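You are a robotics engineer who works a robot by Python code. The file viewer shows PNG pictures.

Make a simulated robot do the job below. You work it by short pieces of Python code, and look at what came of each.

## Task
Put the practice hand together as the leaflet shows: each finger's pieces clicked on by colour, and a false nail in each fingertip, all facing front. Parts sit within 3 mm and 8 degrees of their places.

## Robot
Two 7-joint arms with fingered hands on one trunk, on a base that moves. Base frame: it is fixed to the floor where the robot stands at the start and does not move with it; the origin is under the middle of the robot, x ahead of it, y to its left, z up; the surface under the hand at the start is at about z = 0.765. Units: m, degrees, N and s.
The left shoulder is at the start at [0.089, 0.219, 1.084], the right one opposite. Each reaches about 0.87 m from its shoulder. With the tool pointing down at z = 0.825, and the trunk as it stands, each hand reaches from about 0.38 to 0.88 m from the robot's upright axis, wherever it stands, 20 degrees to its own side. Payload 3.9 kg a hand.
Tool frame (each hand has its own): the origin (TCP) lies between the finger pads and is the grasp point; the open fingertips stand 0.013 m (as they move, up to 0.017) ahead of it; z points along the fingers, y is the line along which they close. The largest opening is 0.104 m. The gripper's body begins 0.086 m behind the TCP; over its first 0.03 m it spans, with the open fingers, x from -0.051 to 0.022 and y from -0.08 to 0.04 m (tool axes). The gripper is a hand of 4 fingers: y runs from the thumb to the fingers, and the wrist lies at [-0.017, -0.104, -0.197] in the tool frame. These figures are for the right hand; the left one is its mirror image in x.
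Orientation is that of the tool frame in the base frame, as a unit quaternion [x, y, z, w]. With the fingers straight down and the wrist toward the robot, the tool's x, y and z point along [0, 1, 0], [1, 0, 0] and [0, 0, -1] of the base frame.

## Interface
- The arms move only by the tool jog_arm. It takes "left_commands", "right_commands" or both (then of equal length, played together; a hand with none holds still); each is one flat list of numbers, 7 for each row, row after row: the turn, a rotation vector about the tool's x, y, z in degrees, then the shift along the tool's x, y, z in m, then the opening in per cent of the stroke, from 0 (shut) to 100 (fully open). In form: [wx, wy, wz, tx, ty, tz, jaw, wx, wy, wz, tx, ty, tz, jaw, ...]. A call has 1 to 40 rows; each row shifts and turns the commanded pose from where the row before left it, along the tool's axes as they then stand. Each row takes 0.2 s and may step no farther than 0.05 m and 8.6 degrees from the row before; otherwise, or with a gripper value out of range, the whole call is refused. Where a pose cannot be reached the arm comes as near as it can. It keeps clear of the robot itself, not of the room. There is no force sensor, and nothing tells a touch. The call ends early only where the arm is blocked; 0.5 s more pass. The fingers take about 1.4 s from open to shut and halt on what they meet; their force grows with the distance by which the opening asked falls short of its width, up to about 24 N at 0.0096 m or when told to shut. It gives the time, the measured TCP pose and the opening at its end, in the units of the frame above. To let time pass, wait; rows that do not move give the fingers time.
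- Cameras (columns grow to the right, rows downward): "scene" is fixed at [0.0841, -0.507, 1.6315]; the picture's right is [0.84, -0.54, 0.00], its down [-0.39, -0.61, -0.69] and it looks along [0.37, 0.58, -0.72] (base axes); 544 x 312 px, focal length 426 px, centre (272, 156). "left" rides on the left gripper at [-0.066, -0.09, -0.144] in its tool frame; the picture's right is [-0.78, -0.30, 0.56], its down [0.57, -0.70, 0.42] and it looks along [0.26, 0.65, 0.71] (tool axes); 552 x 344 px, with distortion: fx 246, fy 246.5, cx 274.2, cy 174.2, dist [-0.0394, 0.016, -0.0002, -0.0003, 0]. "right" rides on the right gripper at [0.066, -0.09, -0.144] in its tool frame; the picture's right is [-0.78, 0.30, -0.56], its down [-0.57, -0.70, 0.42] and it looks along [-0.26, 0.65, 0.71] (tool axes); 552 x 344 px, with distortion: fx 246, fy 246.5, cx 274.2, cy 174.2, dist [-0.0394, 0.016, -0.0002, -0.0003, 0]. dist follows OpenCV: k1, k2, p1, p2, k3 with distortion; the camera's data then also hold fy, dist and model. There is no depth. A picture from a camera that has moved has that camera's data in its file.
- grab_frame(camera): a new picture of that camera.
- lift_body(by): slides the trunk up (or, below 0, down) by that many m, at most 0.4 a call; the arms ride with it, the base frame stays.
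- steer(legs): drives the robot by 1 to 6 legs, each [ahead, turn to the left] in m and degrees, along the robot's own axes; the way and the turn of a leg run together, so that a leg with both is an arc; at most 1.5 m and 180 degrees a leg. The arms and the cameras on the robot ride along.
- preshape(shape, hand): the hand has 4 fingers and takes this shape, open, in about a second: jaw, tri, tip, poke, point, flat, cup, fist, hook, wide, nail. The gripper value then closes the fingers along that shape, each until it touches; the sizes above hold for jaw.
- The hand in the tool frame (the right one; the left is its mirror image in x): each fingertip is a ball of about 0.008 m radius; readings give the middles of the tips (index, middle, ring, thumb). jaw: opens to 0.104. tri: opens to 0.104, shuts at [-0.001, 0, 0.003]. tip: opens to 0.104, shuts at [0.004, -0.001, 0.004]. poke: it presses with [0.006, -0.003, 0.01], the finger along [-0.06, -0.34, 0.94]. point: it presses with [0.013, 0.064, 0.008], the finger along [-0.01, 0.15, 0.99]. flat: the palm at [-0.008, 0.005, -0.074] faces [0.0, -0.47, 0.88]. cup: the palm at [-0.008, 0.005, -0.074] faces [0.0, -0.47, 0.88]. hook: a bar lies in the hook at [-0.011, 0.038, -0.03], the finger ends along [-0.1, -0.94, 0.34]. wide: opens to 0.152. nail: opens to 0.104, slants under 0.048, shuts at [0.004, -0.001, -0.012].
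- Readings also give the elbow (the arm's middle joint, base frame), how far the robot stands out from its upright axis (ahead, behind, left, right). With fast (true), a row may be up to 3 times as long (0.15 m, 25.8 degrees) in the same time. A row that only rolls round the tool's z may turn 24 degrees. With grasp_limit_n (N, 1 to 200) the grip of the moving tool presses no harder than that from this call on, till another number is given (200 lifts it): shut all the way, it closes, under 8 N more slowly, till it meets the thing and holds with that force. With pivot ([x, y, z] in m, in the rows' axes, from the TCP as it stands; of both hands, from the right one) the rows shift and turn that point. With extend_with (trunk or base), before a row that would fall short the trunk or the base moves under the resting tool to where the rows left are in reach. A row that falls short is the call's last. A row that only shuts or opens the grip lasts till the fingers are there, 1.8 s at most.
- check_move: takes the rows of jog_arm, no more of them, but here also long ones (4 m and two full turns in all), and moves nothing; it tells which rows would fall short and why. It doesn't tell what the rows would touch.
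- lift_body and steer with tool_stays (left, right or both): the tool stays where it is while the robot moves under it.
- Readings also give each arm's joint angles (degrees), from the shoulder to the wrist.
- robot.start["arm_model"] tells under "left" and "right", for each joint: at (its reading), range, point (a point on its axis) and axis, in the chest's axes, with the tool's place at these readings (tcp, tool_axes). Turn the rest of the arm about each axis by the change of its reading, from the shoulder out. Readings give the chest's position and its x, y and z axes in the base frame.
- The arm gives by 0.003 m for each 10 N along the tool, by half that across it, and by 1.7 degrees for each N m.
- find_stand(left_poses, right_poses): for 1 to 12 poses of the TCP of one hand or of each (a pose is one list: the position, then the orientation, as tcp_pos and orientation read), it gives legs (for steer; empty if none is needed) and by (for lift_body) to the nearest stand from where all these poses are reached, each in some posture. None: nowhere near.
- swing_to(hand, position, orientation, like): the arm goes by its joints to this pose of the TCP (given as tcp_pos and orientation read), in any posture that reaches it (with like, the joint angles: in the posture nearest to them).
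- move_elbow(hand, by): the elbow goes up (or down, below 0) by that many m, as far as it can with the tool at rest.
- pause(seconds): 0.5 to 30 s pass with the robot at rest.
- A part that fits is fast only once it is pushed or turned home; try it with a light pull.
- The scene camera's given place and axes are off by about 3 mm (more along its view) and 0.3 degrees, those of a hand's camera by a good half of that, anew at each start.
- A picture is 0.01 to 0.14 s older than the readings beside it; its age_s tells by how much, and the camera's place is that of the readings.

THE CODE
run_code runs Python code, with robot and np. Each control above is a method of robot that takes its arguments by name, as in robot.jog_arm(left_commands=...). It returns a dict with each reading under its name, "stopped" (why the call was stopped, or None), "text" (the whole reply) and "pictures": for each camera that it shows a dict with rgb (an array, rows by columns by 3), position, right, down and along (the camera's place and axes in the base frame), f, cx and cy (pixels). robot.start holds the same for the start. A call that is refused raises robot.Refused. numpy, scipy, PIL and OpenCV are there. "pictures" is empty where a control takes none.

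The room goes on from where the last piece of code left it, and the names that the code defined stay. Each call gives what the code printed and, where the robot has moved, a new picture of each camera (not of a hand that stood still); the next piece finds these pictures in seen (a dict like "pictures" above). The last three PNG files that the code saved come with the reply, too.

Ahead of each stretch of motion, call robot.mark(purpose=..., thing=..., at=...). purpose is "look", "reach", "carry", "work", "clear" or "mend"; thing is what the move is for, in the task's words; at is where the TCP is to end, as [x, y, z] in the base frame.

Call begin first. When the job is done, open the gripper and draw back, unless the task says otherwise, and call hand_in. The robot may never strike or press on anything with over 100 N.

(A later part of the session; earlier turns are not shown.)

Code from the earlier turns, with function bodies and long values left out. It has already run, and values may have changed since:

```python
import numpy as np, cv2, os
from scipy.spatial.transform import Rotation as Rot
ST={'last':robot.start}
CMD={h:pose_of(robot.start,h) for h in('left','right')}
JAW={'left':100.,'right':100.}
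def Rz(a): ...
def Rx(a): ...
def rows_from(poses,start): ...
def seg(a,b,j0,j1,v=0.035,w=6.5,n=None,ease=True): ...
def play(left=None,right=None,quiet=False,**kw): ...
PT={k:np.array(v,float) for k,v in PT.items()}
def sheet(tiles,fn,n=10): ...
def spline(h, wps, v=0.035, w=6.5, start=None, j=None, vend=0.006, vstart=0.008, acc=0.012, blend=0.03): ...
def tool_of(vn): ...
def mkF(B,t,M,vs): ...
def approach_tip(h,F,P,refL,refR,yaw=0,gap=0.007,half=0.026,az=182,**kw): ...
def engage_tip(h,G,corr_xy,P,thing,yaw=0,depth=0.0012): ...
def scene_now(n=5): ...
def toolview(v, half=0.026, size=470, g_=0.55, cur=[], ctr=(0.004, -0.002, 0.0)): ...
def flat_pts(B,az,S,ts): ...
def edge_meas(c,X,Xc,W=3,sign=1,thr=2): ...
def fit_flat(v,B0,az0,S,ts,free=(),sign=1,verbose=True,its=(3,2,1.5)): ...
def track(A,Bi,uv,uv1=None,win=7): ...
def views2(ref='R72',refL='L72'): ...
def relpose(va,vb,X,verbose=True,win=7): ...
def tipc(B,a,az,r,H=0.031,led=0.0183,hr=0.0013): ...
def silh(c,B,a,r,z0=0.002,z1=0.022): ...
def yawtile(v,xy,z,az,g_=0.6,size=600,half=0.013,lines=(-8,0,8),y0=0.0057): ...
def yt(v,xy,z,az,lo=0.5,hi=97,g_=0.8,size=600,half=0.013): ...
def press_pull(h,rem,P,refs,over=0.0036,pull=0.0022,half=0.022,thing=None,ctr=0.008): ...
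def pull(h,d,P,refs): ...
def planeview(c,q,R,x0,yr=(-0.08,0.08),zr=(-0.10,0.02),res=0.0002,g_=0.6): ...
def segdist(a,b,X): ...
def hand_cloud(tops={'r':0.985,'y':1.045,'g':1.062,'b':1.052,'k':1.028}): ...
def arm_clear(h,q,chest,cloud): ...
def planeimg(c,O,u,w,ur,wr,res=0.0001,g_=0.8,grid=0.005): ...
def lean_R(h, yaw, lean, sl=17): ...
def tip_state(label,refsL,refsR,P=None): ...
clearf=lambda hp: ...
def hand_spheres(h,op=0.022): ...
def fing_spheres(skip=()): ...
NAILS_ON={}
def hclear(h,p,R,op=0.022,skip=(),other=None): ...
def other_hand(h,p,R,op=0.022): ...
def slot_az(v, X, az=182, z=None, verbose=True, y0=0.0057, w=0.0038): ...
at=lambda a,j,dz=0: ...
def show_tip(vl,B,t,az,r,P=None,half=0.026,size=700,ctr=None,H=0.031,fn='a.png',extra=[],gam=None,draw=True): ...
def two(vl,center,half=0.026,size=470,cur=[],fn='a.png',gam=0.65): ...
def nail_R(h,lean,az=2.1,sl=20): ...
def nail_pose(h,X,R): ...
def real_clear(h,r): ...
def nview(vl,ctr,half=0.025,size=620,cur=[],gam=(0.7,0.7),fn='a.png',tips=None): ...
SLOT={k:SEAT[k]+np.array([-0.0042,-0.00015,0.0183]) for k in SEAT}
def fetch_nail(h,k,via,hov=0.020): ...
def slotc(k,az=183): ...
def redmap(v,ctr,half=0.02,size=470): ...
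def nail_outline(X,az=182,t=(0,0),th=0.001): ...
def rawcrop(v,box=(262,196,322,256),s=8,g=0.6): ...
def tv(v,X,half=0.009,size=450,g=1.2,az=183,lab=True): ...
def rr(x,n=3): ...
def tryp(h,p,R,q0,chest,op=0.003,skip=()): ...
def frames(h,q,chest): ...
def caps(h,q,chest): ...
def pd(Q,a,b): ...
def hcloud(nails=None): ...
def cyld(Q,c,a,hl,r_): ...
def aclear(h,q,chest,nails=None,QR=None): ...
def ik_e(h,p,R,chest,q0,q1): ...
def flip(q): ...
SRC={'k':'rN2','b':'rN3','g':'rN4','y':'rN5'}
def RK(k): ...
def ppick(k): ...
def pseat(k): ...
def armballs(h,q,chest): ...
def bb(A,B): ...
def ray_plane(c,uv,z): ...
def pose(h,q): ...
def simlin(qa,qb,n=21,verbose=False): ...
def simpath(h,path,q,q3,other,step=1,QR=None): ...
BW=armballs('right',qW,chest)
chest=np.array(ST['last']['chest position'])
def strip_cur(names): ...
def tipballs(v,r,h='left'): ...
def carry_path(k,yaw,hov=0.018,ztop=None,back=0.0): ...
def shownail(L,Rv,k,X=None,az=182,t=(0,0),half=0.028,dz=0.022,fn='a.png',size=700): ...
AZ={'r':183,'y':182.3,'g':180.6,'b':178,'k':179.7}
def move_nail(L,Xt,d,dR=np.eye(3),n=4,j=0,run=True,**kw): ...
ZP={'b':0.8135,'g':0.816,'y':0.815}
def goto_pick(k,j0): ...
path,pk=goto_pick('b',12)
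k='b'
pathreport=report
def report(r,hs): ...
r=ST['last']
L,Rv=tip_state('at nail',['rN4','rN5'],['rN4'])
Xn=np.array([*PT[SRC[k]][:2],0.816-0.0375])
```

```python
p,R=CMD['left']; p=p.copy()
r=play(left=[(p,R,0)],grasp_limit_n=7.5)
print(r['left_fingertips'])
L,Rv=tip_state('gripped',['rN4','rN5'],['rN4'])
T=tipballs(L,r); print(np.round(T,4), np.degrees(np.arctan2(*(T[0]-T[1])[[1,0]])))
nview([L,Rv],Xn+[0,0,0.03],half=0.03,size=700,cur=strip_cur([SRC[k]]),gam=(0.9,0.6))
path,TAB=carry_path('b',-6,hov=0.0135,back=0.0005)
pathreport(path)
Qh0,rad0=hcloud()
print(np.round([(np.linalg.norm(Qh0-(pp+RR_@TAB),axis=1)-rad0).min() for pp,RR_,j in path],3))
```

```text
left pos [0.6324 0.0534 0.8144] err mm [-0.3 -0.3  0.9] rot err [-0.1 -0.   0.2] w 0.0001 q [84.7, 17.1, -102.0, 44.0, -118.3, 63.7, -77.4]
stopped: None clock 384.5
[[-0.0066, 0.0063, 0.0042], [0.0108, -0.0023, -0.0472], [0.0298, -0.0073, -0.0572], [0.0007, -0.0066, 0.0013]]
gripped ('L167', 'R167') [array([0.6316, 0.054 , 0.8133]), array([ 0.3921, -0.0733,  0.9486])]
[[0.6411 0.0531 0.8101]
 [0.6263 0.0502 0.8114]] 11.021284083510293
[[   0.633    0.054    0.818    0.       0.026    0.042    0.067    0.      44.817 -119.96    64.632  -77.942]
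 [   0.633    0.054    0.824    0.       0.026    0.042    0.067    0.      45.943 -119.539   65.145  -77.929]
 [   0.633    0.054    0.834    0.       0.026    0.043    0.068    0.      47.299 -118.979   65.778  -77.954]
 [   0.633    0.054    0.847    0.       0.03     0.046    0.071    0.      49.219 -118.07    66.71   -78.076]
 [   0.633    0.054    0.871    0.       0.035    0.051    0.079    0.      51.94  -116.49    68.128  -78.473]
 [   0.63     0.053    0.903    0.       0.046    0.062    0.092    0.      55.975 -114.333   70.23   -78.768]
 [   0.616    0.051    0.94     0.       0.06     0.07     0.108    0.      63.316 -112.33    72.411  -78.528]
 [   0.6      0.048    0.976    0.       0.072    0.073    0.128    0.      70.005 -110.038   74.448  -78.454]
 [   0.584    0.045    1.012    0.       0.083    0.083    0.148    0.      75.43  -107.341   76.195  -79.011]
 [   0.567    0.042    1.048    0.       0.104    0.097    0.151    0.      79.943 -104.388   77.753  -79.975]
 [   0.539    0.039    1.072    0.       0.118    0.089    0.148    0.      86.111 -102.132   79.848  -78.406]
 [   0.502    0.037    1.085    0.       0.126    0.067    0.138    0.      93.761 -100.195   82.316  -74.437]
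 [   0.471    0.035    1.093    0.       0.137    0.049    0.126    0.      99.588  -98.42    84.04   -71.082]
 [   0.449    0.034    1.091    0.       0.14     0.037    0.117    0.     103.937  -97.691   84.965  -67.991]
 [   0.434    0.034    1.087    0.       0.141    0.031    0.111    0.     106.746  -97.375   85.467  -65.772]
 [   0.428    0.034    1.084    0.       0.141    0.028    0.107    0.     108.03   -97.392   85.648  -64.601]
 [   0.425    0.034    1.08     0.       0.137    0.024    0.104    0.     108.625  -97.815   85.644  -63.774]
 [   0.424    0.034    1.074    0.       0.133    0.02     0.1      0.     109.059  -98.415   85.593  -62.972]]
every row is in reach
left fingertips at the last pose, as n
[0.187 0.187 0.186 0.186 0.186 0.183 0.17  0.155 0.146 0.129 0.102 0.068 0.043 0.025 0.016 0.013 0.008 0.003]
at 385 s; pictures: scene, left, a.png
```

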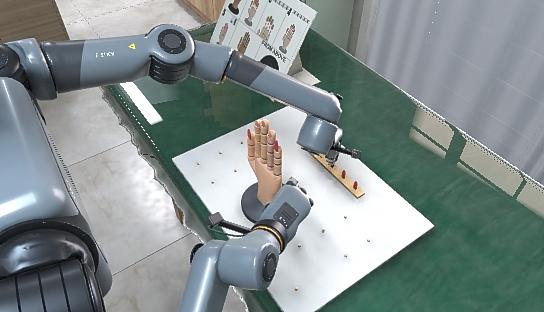

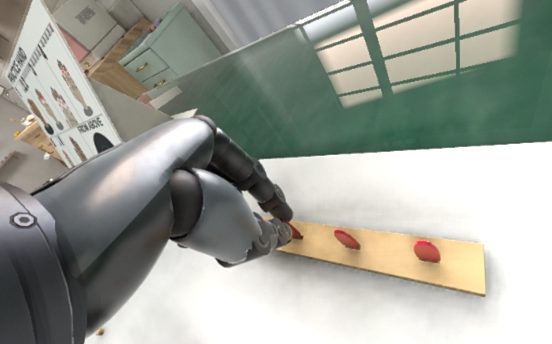

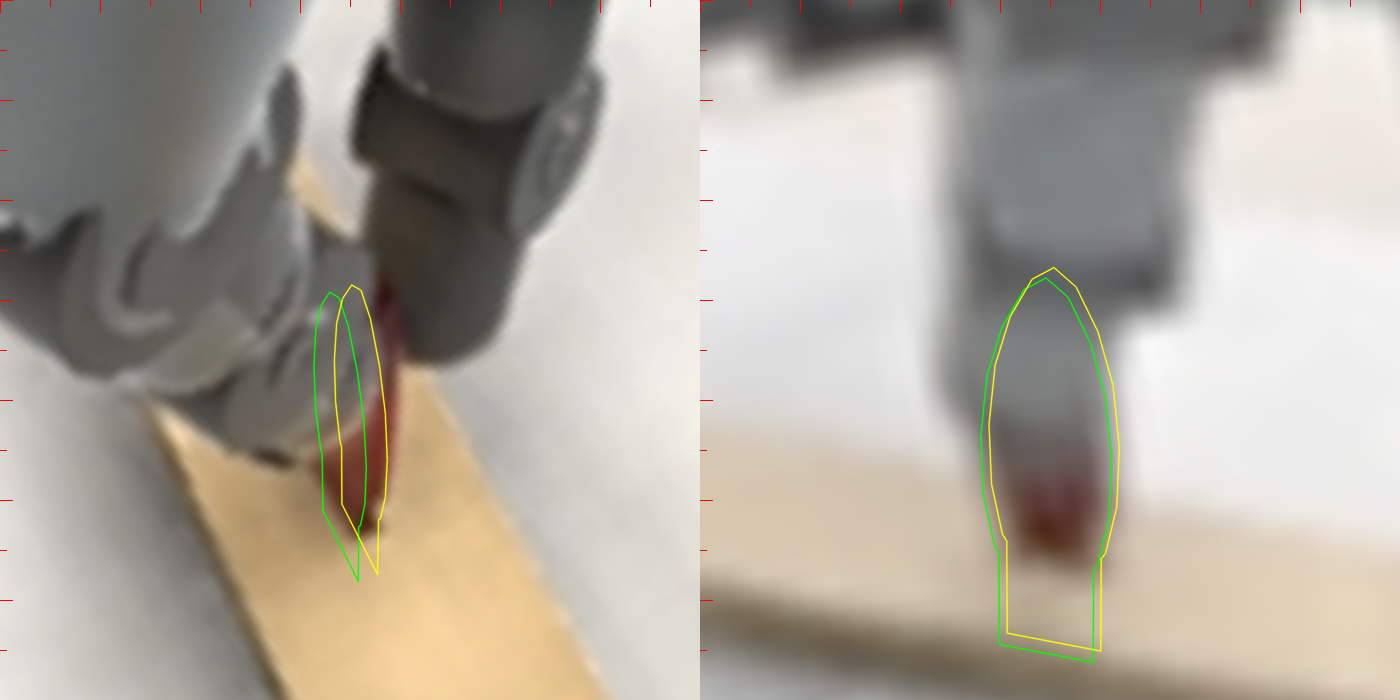

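```python
robot.mark(purpose='carry',thing='false nail for the blue finger',at=pseat('b').tolist())
r=play(left=path)
print(r['left_fingertips'])
L,Rv=tip_state('hover b',['rN4','rN5'],['rN4'])
pc,Rc=tool_of(L); Xt=pc+Rc@TAB; T=tipballs(L,r); print((Xt-SLOT[k])*1000, np.round(T,4), np.degrees(np.arctan2(*(T[0]-T[1])[[1,0]])))
shownail(L,Rv,k,Xt,az=AZ[k],dz=0.02,half=0.026)
nview([L,Rv],SLOT[k]+np.array([0,0,0.02]),half=0.026,size=700,gam=(0.7,0.7),fn='b.png')
```

```text
left pos [0.4232 0.034  1.0738] err mm [-0.4 -0.2  0. ] rot err [0.2 0.1 0. ] w 0.0002 q [115.3, 50.6, -92.7, 109.0, -102.2, 91.0, -64.2]
stopped: None clock 388.6
[[-0.0077, 0.0065, 0.0035], [0.0116, -0.0022, -0.0583], [0.0301, -0.0038, -0.0644], [-0.0008, -0.0057, 0.0026]]
hover b ('L168', 'R168') [array([0.4222, 0.0344, 1.0738]), array([ 0.392 , -0.0733,  0.9485])]
[-0.978   0.2249 13.5644] [[0.4323 0.0317 1.0714]
 [0.4183 0.0305 1.0708]] 5.083121892442307
at 389 s; pictures: scene, left, a.png, b.png
```

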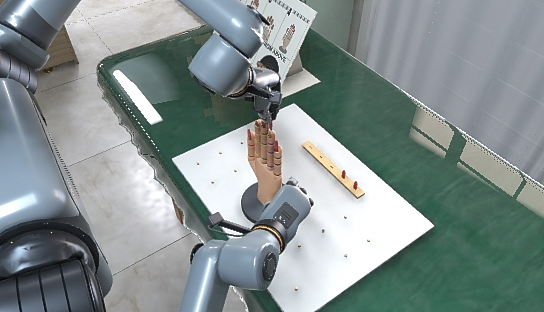

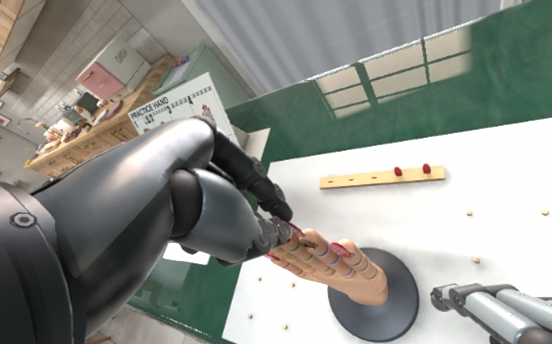

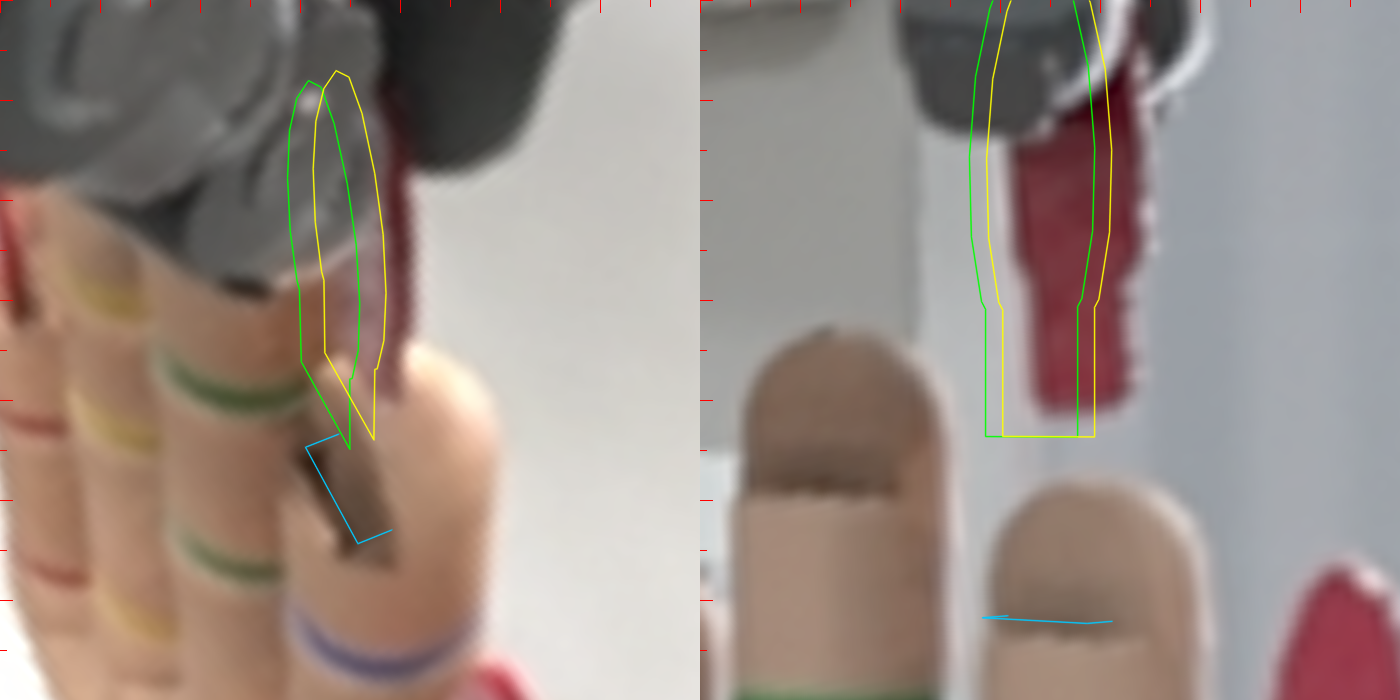

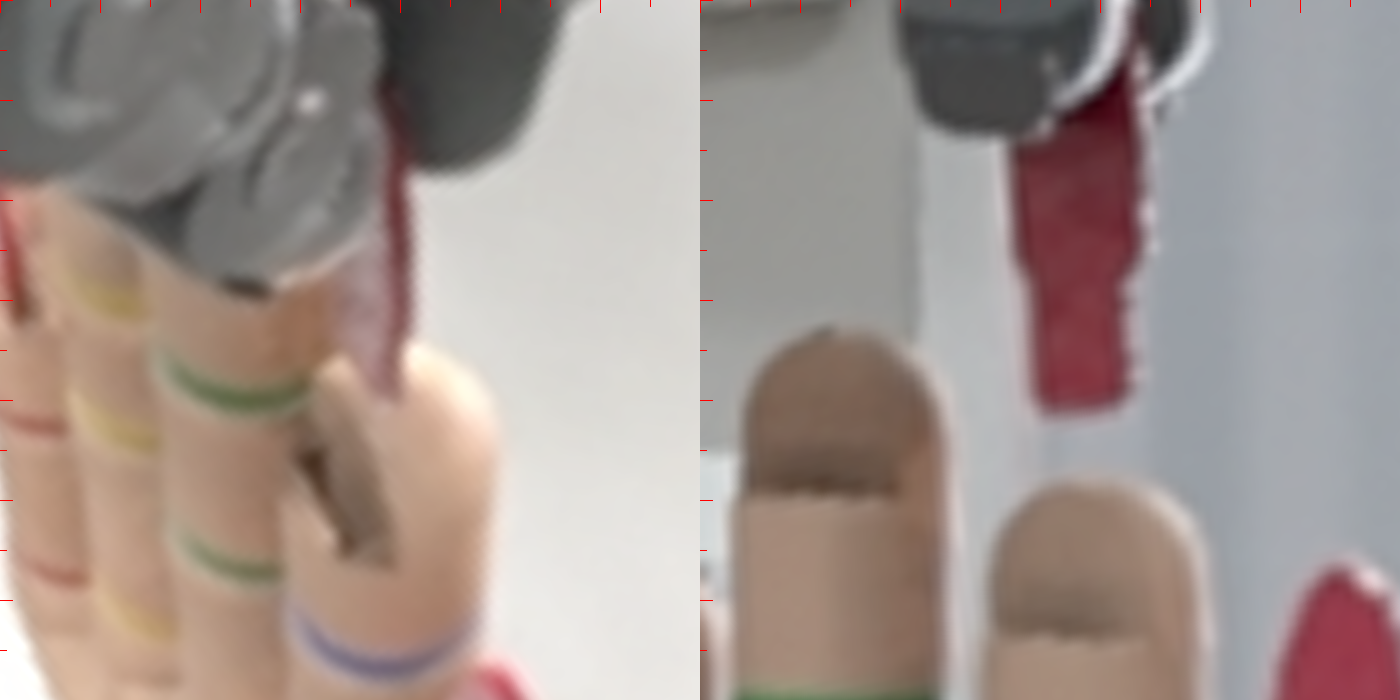

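```python
def align_down(L,Xt,d,dR,dz1,dz2,n1=3,n2=3):
    p,R=CMD['left']; p=p.copy(); pc=tool_of(L)[0]
    p1=p+(dR-np.eye(3))@(pc-Xt)+np.array([d[0],d[1],dz1])/1000; R2=dR@R; p2=p1+[0,0,dz2/1000]
    print('hclear',round(hclear('left',p2,R2,op=0.003,skip=(k,)),4),round(hclear('left',p2-[0,0,0.013],R2,op=0.003,skip=(k,)),4))
    return play(left=seg((p,R),(p1,R2),0,0,n=n1,ease=False)+seg((p1,R2),(p2,R2),0,0,n=n2,ease=False))
Xt=SLOT[k]+np.array([2.7,0.3,16.2])/1000
r=align_down(L,Xt,(-2.9,-0.3),Rz(-5.5)@Rx(1.5),-3.5,-9.7)
print(r['left_fingertips'])
L,Rv=tip_state('low b',['rN4','rN5'],['rN4'])
X=SLOT[k]+np.array([0,0,0.003])
nview([L,Rv],SLOT[k]+np.array([0,0,0.006]),half=0.014,size=700,gam=(0.6,0.55),cur=nail_outline(X,az=AZ[k])+slotc(k,az=AZ[k]),fn='b.png')
nview([L,Rv],SLOT[k]+np.array([0,0,0.006]),half=0.014,size=700,gam=(0.6,0.55),fn='c.png')
sheet([tv(v,SLOT[k],half=0.011,size=550,az=AZ[k],g=0.6) for v in ('L168',L)],'a.png',n=2)
```

```text
hclear 0.0109 0.0053
left pos [0.4206 0.0328 1.0607] err mm [-0.5 -0.7  0. ] rot err [-0.1  0.2  0.1] w 0.0002 q [114.4, 51.2, -93.3, 111.5, -104.9, 88.2, -67.0]
stopped: None clock 390.1
[[-0.0077, 0.0065, 0.0035], [0.0116, -0.0022, -0.0583], [0.0301, -0.0038, -0.0644], [-0.0008, -0.0057, 0.0026]]
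low b ('L169', 'R169') [array([0.4203, 0.0328, 1.0608]), array([ 0.392 , -0.0733,  0.9485])]
at 390 s; pictures: scene, left, b.png, c.png, a.png
```

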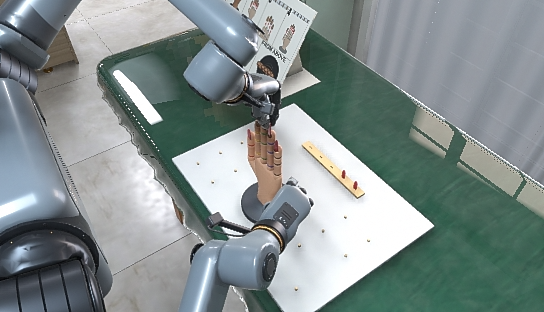

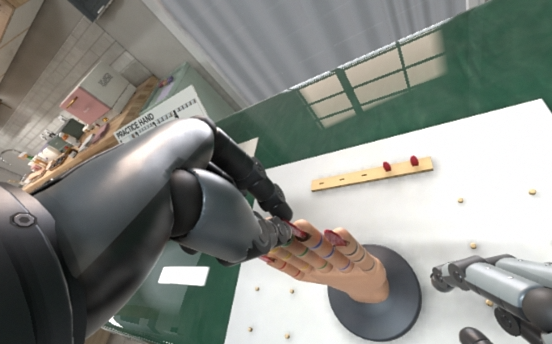

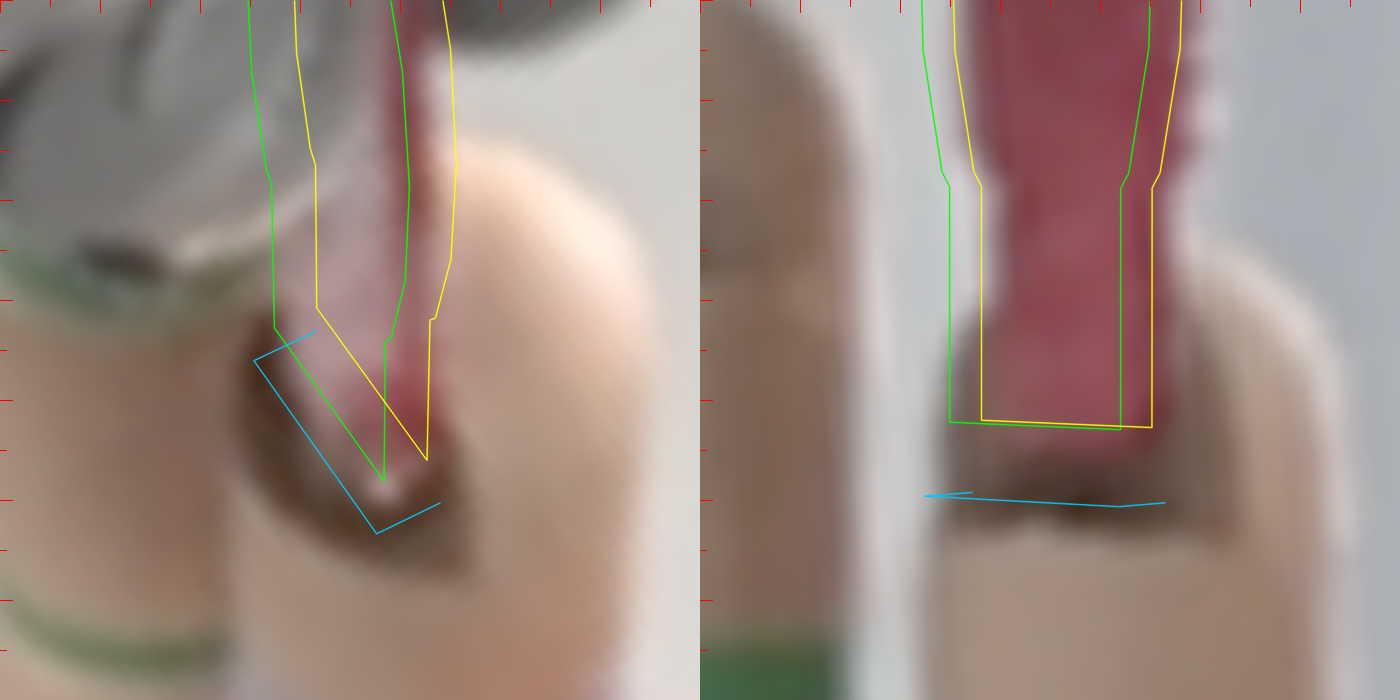

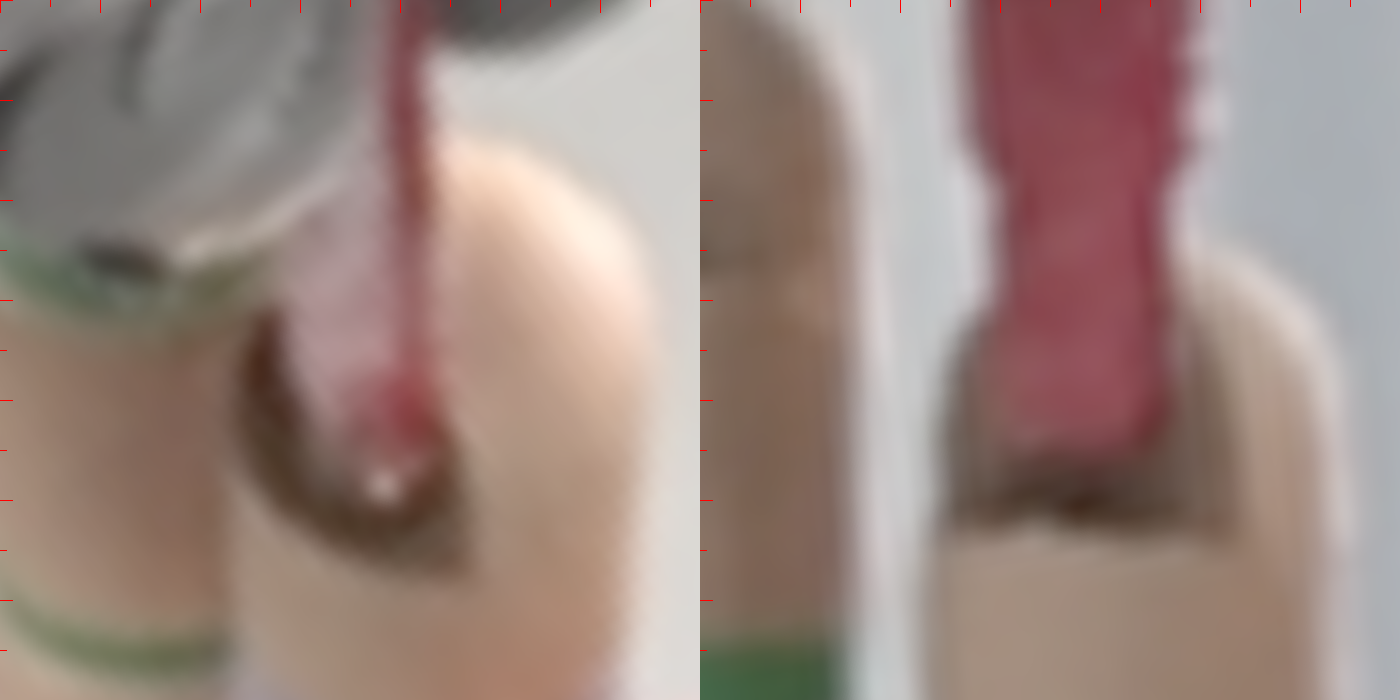

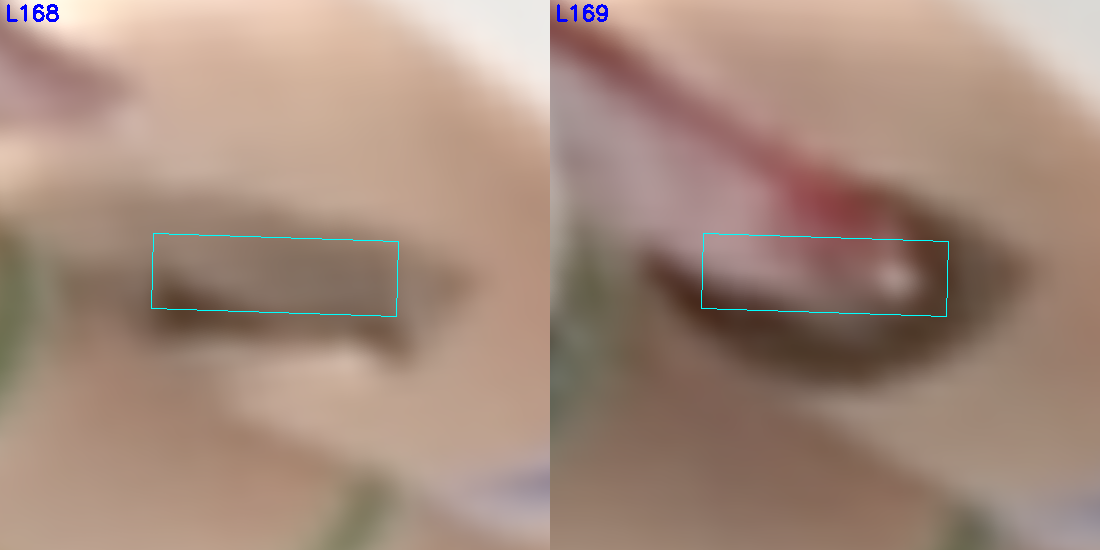

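```python
p,R=CMD['left']; p=p.copy()
p1=p+[0,0.0005,-0.0012]; p2=p+[0,0.0005,-0.006]
r=play(left=[(p1,R,0)]+seg((p1,R),(p2,R),0,0,n=3,ease=False))
print(r['left_fingertips'])
L,Rv=tip_state('feed b',['rN4','rN5'],['rN4'])
nview([L,Rv],SLOT[k]+np.array([0,0,0.008]),half=0.018,size=700,gam=(0.55,0.55),fn='c.png')
```

```text
left pos [0.4213 0.034  1.0546] err mm [ 0.2 -0.  -0.1] rot err [-0.1 -0.   0.1] w 0.0002 q [113.9, 50.9, -93.7, 111.7, -105.7, 87.9, -66.3]
stopped: None clock 391.2
[[-0.0077, 0.0065, 0.0035], [0.0116, -0.0022, -0.0583], [0.0301, -0.0038, -0.0644], [-0.0008, -0.0057, 0.0026]]
feed b ('L170', 'R170') [array([0.4201, 0.0345, 1.0545]), array([ 0.392 , -0.0732,  0.9486])]
at 391 s; pictures: scene, left, c.png
```

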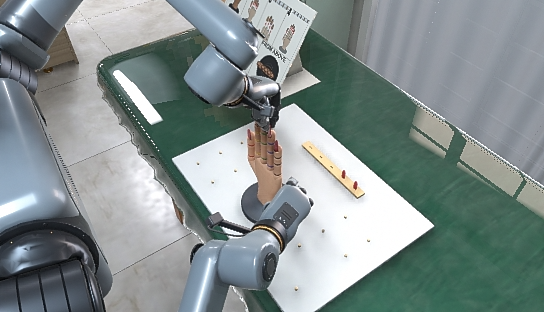

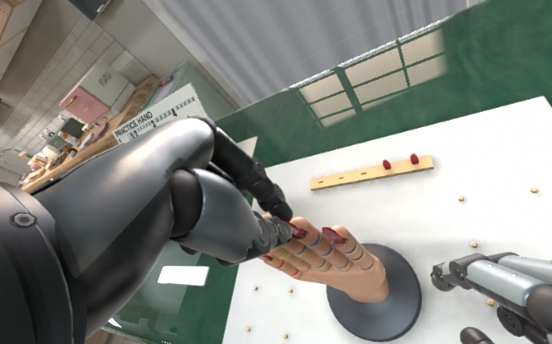

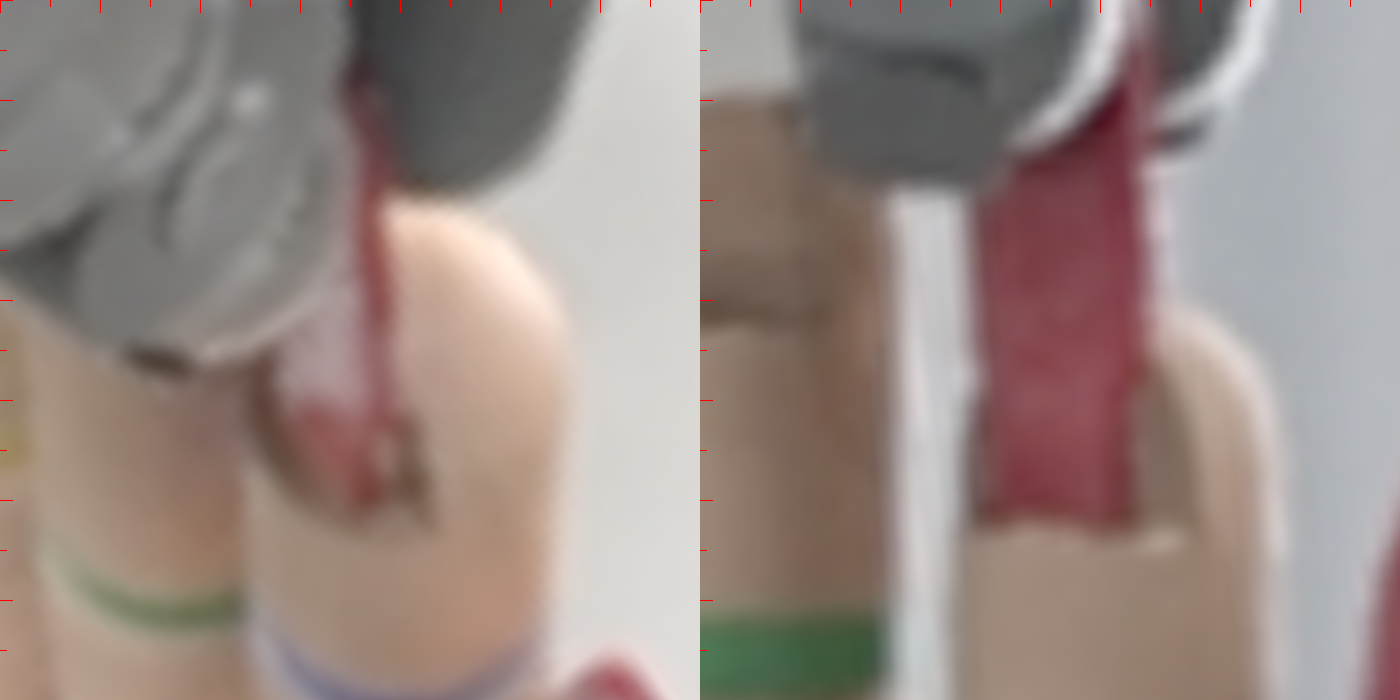

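```python
p,R=CMD['left']; p=p.copy(); pc=tool_of(L)[0]
robot.mark(purpose='work',thing='false nail in the blue finger',at=(p+[0,0,-0.007]).tolist())
dR=Rz(3); R2=dR@R
p1=p+(dR-np.eye(3))@(pc-SLOT[k]-[-0.0005,0,0])+[0.0002,0,-0.0062]; p2=p1+[0,0,-0.006]
r=play(left=seg((p,R),(p1,R2),0,0,n=3,ease=False)+seg((p1,R2),(p2,R2),0,0,n=4,ease=False),grasp_limit_n=18)
print(r['left_fingertips'])
Lp,Rp=tip_state('pressed b',['rN4','rN5'],['rN4'])
nview([Lp,Rp],SLOT[k]+np.array([0,0,0.008]),half=0.018,size=700,gam=(0.55,0.55),fn='c.png')
```

```text
left pos [0.421  0.0343 1.0472] err mm [-0.   0.5  4.7] rot err [-0.2 -0.2 -0.1] w 0.0 q [113.3, 49.2, -94.2, 110.8, -105.8, 89.3, -63.1]
stopped: None clock 392.8
[[-0.0071, 0.0052, 0.0026], [0.0114, -0.0018, -0.0568], [0.0301, -0.0038, -0.0644], [0.0007, -0.0042, 0.0025]]
pressed b ('L171', 'R171') [array([0.4195, 0.0336, 1.0481]), array([ 0.3918, -0.0734,  0.9493])]
at 393 s; pictures: scene, left, c.png
```

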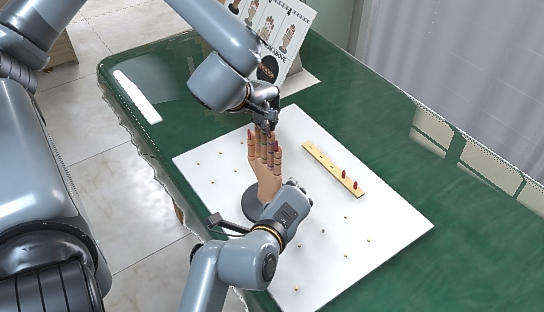

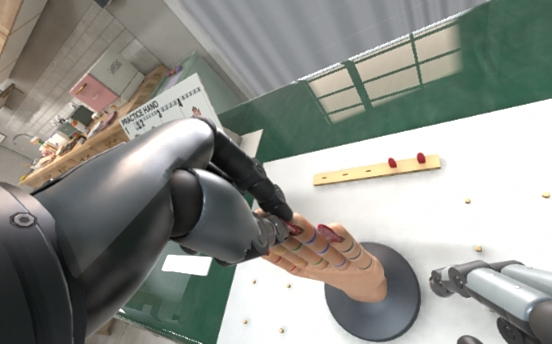

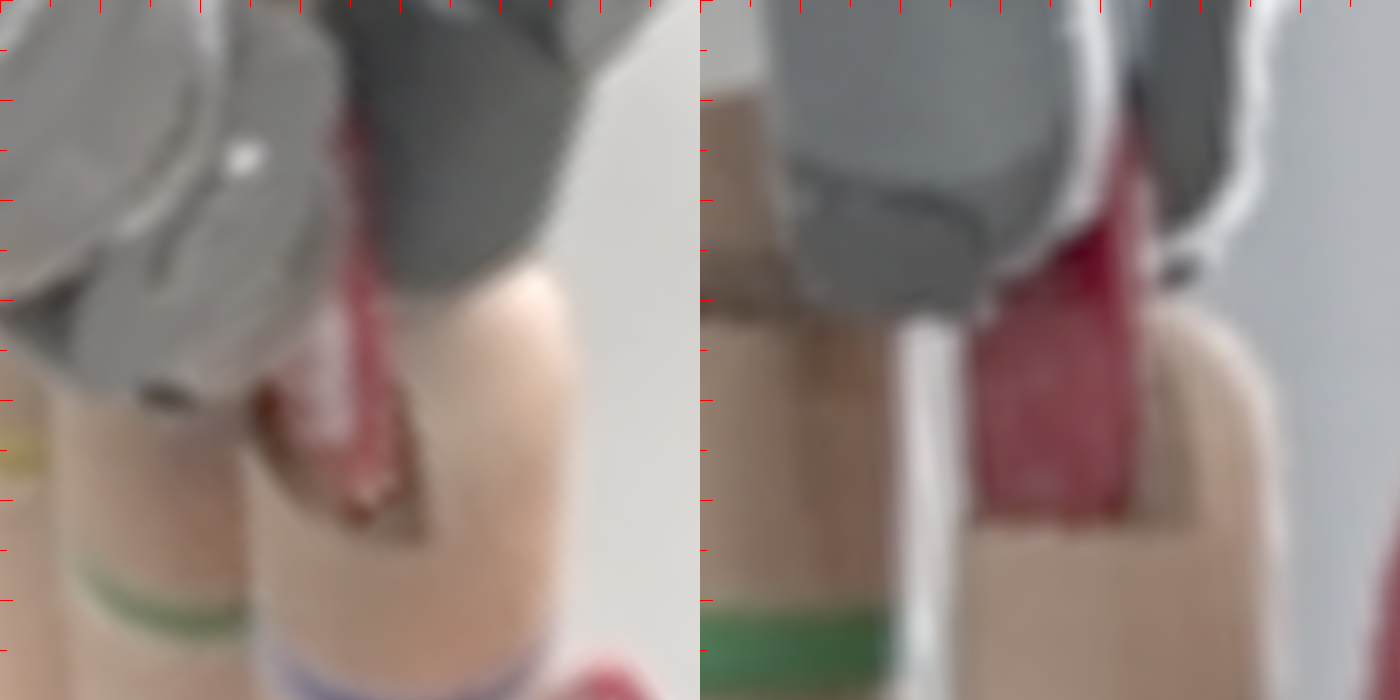

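```python
p,R=CMD['left']; p=p.copy()
p1=np.r_[p[:2],1.0468]
r=play(left=seg((p,R),(p1,R),0,0,n=2,ease=False))
r=play(left=[(p1,R,0),(p1,R,0)],grasp_limit_n=1)
print(r['left_fingertips'])
La,Ra=tip_state('slack b',['rN4','rN5'],['rN4'])
p2=p1+[0,0,0.0042]
r=play(left=seg((p1,R),(p2,R),0,0,n=3,ease=False))
print(r['left_fingertips'])
Lb,Rb=tip_state('light pull b',['rN4','rN5'],['rN4'])
two([Rp,Ra,Rb],SLOT[k]+np.array([0,0,0.009]),half=0.016,size=560,fn='b.png',gam=0.55)
two([Lp,La,Lb],SLOT[k]+np.array([0,0,0.012]),half=0.018,size=560,fn='a.png',gam=0.6)
```

```text
left pos [0.4213 0.0342 1.0476] err mm [0.3 0.4 0.8] rot err [-0.2  0.  -0. ] w 0.0 q [113.4, 49.2, -94.1, 110.7, -105.6, 89.4, -63.3]
stopped: None clock 393.3
left pos [0.4217 0.034  1.0479] err mm [0.7 0.2 1.1] rot err [-0.   0.1 -0. ] w 0.0 q [113.4, 49.3, -94.0, 110.7, -105.5, 89.4, -63.4]
stopped: None clock 394.2
[[-0.0072, 0.0061, 0.0044], [0.0109, -0.0028, -0.0561], [0.0301, -0.0047, -0.0626], [0.0005, -0.0052, 0.002]]
slack b ('L172', 'R172') [array([0.4193, 0.0344, 1.0482]), array([ 0.3933, -0.0729,  0.9487])]
left pos [0.4211 0.0333 1.0519] err mm [ 0.1 -0.5  0.9] rot err [-0.   0.1 -0.1] w 0.0 q [113.6, 49.4, -93.8, 110.5, -105.2, 89.5, -63.8]
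stopped: None clock 395.1
[[-0.0073, 0.0079, 0.0045], [0.011, -0.0031, -0.0487], [0.0294, -0.0075, -0.0568], [0.0004, -0.0083, 0.0023]]
light pull b ('L173', 'R173') [array([0.4204, 0.0336, 1.0508]), array([ 0.3934, -0.073 ,  0.9488])]
at 395 s; pictures: scene, left, b.png, a.png
```

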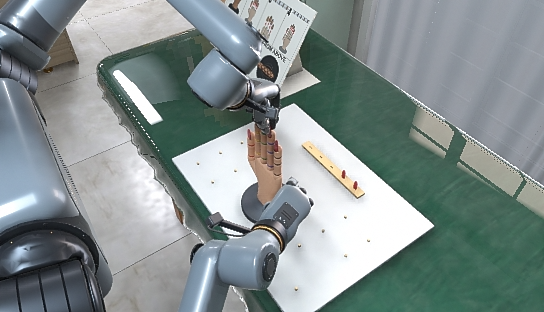

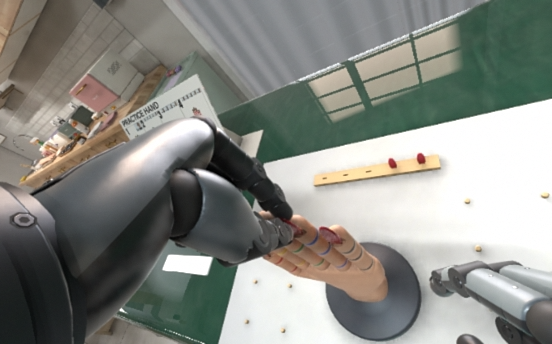

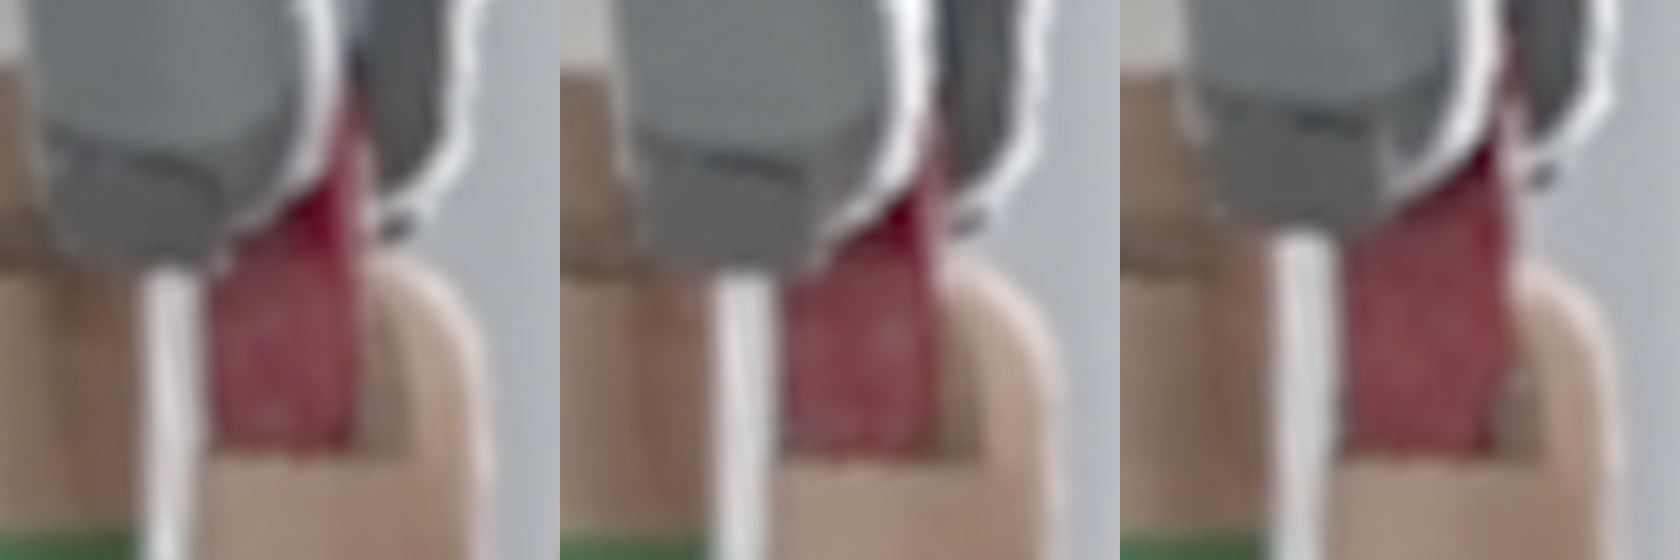

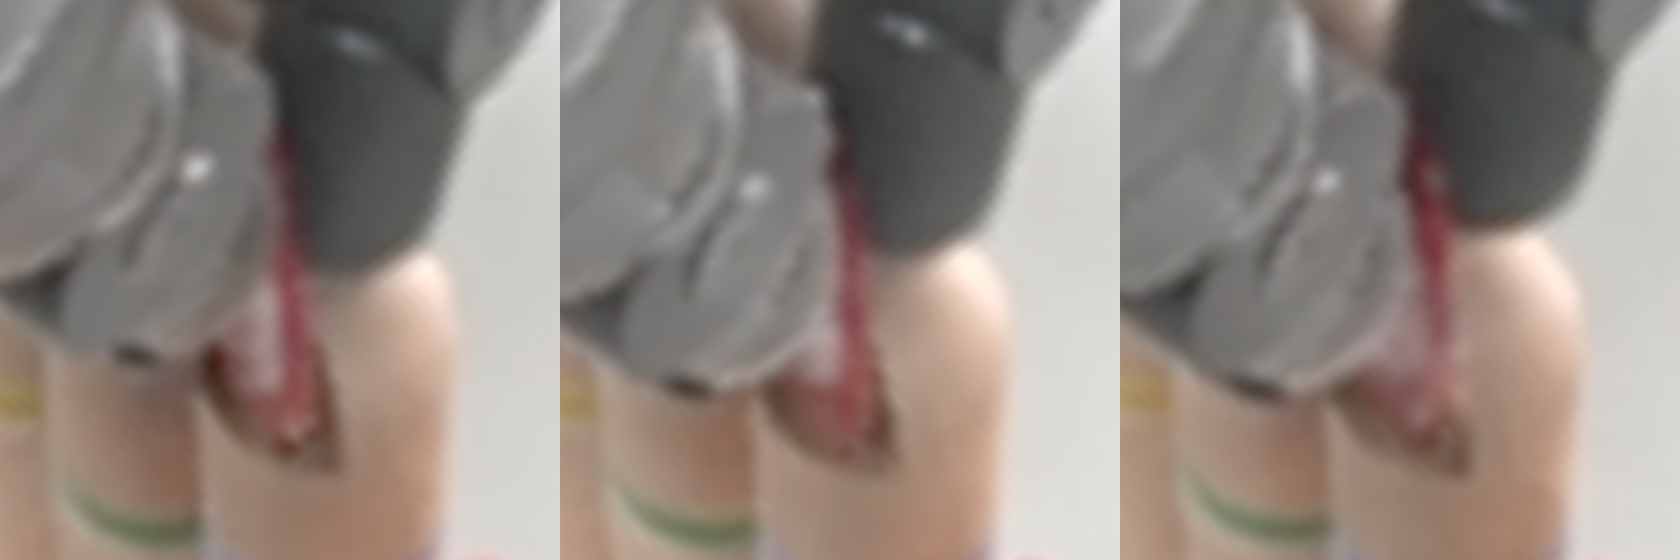

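```python
p,R=CMD['left']; p=p.copy()
p1=p+[0.0003,0,-0.0036]
robot.mark(purpose='carry',thing='false nail in the blue finger',at=p1.tolist())
r=play(left=seg((p,R),(p1,R),0,0,n=2))
robot.mark(purpose='clear',thing='false nail in the blue finger',at=p1.tolist())
r=play(left=[(p1,R,12)],grasp_limit_n=7.5)
print(r['left_fingertips'])
L,Rv=tip_state('open b',['rN4','rN5'],['rN4'])
nview([L,Rv],SLOT[k]+np.array([0,0,0.012]),half=0.022,size=700,gam=(0.6,0.55),fn='c.png')
NAILS_ON['b']=SLOT['b'].copy()
path,pk=goto_pick('g',12)
pathreport(path)
```

```text
left pos [0.4211 0.0338 1.0484] err mm [-0.2 -0.   1. ] rot err [-0.   0.1 -0. ] w 0.0 q [113.4, 49.2, -94.0, 110.5, -105.5, 89.4, -63.5]
stopped: None clock 395.8
left pos [0.421  0.0337 1.0481] err mm [-0.3 -0.1  0.7] rot err [-0.   0.1 -0. ] w 0.0109 q [113.3, 49.2, -94.0, 110.5, -105.5, 89.3, -63.5]
stopped: None clock 397.0
[[-0.0081, 0.0131, 0.0046], [0.0118, -0.0022, -0.0461], [0.0298, -0.0084, -0.0542], [0.0, -0.0151, 0.0036]]
open b ('L174', 'R174') [array([0.4203, 0.0335, 1.047 ]), array([ 0.3935, -0.073 ,  0.9486])]
[[   0.421    0.034    1.055   13.187    0.108    0.001    0.089    0.     110.308 -101.407   85.15   -62.957]
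 [   0.424    0.034    1.07    15.947    0.12     0.01     0.098    0.     109.544  -99.685   85.231  -64.836]
 [   0.437    0.033    1.085   20.       0.128    0.02     0.109    0.     106.851  -98.253   84.456  -67.1  ]
 [   0.458    0.031    1.087   20.       0.125    0.027    0.115    0.     103.214  -97.304   81.707  -66.305]
 [   0.481    0.029    1.087   20.       0.122    0.044    0.123    0.      98.935  -96.061   78.477  -65.257]
 [   0.508    0.025    1.072   20.       0.107    0.058    0.128    0.      93.84   -97.192   75.96   -65.642]
 [   0.536    0.022    1.044   20.       0.085    0.068    0.125    0.      87.668  -99.766   73.679  -67.053]
 [   0.563    0.018    1.016   20.       0.072    0.073    0.127    0.      80.593 -101.832   71.253  -68.994]
 [   0.588    0.015    0.986   20.       0.068    0.07     0.133    0.      73.466 -103.753   68.705  -70.821]
 [   0.608    0.012    0.952   20.       0.06     0.069    0.117    0.      66.391 -105.667   66.017  -72.421]
 [   0.626    0.01     0.917   20.       0.051    0.068    0.101    0.      58.325 -107.1     63.108  -74.56 ]
 [   0.634    0.009    0.885   19.649    0.044    0.06     0.086    0.      53.01  -108.835   60.781  -75.229]
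 [   0.634    0.009    0.86    19.23     0.037    0.052    0.075    0.      50.321 -110.567   59.247  -74.858]
 [   0.634    0.009    0.843   18.813    0.031    0.047    0.069    0.      48.298 -111.66    58.179  -74.724]
 [   0.634    0.009    0.834   18.187    0.028    0.045    0.067    0.      47.028 -112.24    57.547  -74.714]
 [   0.634    0.009    0.828   17.791    0.027    0.044    0.066    0.      46.174 -112.592   57.136  -74.734]
 [   0.634    0.009    0.822   17.396    0.027    0.043    0.065    0.      45.277 -112.93    56.714  -74.777]
 [   0.634    0.009    0.816   17.       0.027    0.043    0.064    0.      44.336 -113.253   56.28   -74.844]]
every row is in reach
left fingertips at the last pose, as n
at 397 s; pictures: scene, left, c.png
```

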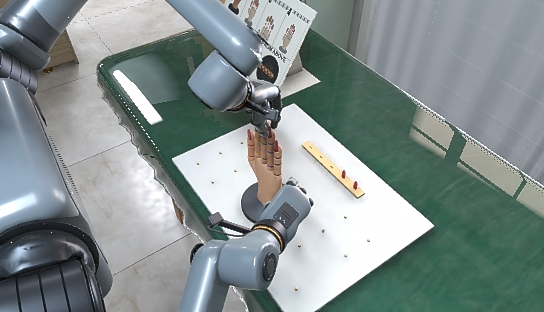

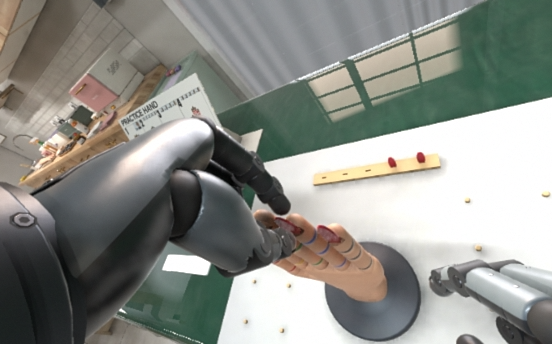

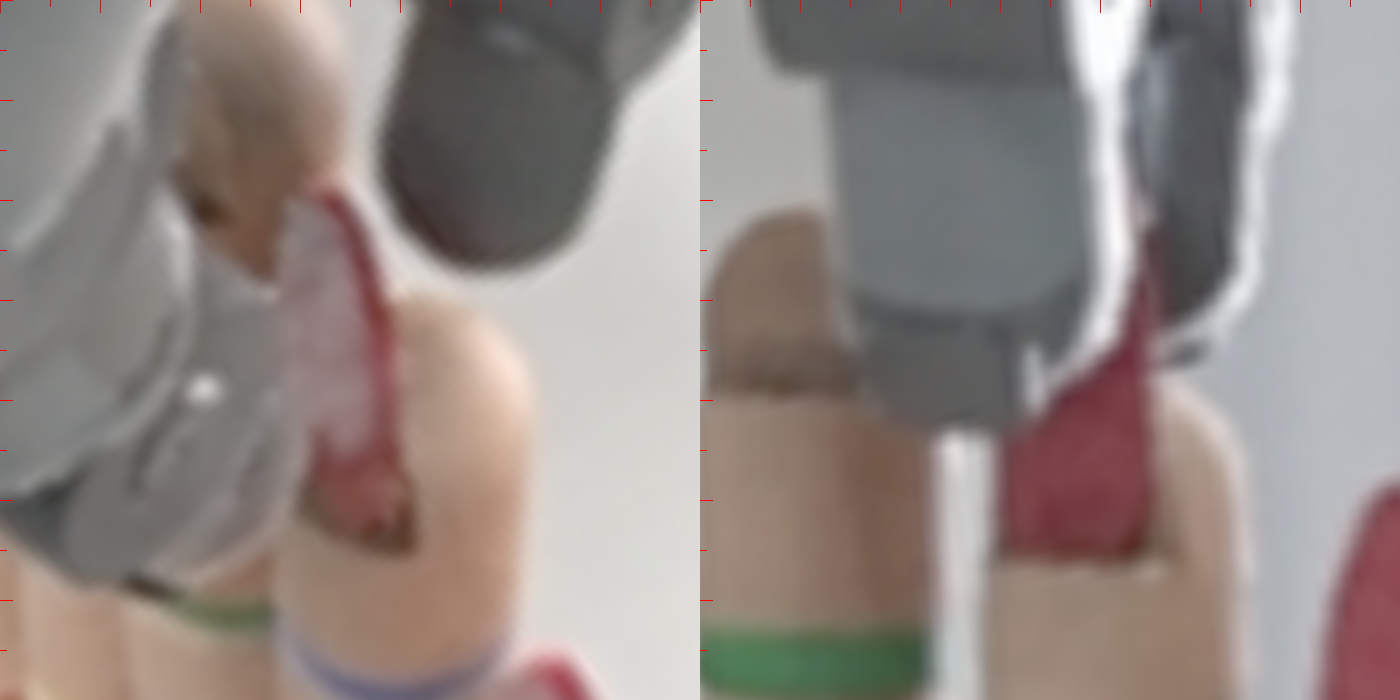

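```python
k='g'; ZP['g']=0.8148
path,pk=goto_pick('g',12)
robot.mark(purpose='reach',thing='false nail for the green finger',at=pk.tolist())
r=play(left=path)
print(r['left_fingertips'],aclear('left',np.array(r['left_joint angles']),chest))
L,Rv=tip_state('at nail',['rN5'],[])
print(pk, np.round(tipballs(L,r),4))
Xn=np.array([*PT[SRC[k]][:2],0.816-0.0375])
nview([L,Rv],Xn+[0,0,0.03],half=0.03,size=700,cur=strip_cur([SRC[k]]),gam=(0.9,0.6))
two([Rv],np.array([0.425,0.055,1.005]),half=0.07,size=800,fn='b.png',gam=0.7)
```

```text
left pos [0.6332 0.0086 0.814 ] err mm [-0.9 -0.7 -0.8] rot err [-0.1 -0.1 -0.2] w 0.0178 q [83.4, 17.8, -98.0, 44.5, -115.2, 57.0, -75.0]
stopped: None clock 401.1
[[-0.0086, 0.0159, 0.0032], [0.0118, -0.0022, -0.0461], [0.0298, -0.0084, -0.0542], [0.0003, -0.0183, 0.0033]] 0.0261
at nail ('L175', 'R175') [array([0.6322, 0.0084, 0.8133]), array([ 0.3935, -0.0734,  0.9486])]
[0.6341 0.0093 0.8148] [[ 0.6501  0.0119  0.8114]
 [ 0.6186 -0.004   0.8108]]
at 401 s; pictures: scene, left, a.png, b.png
```

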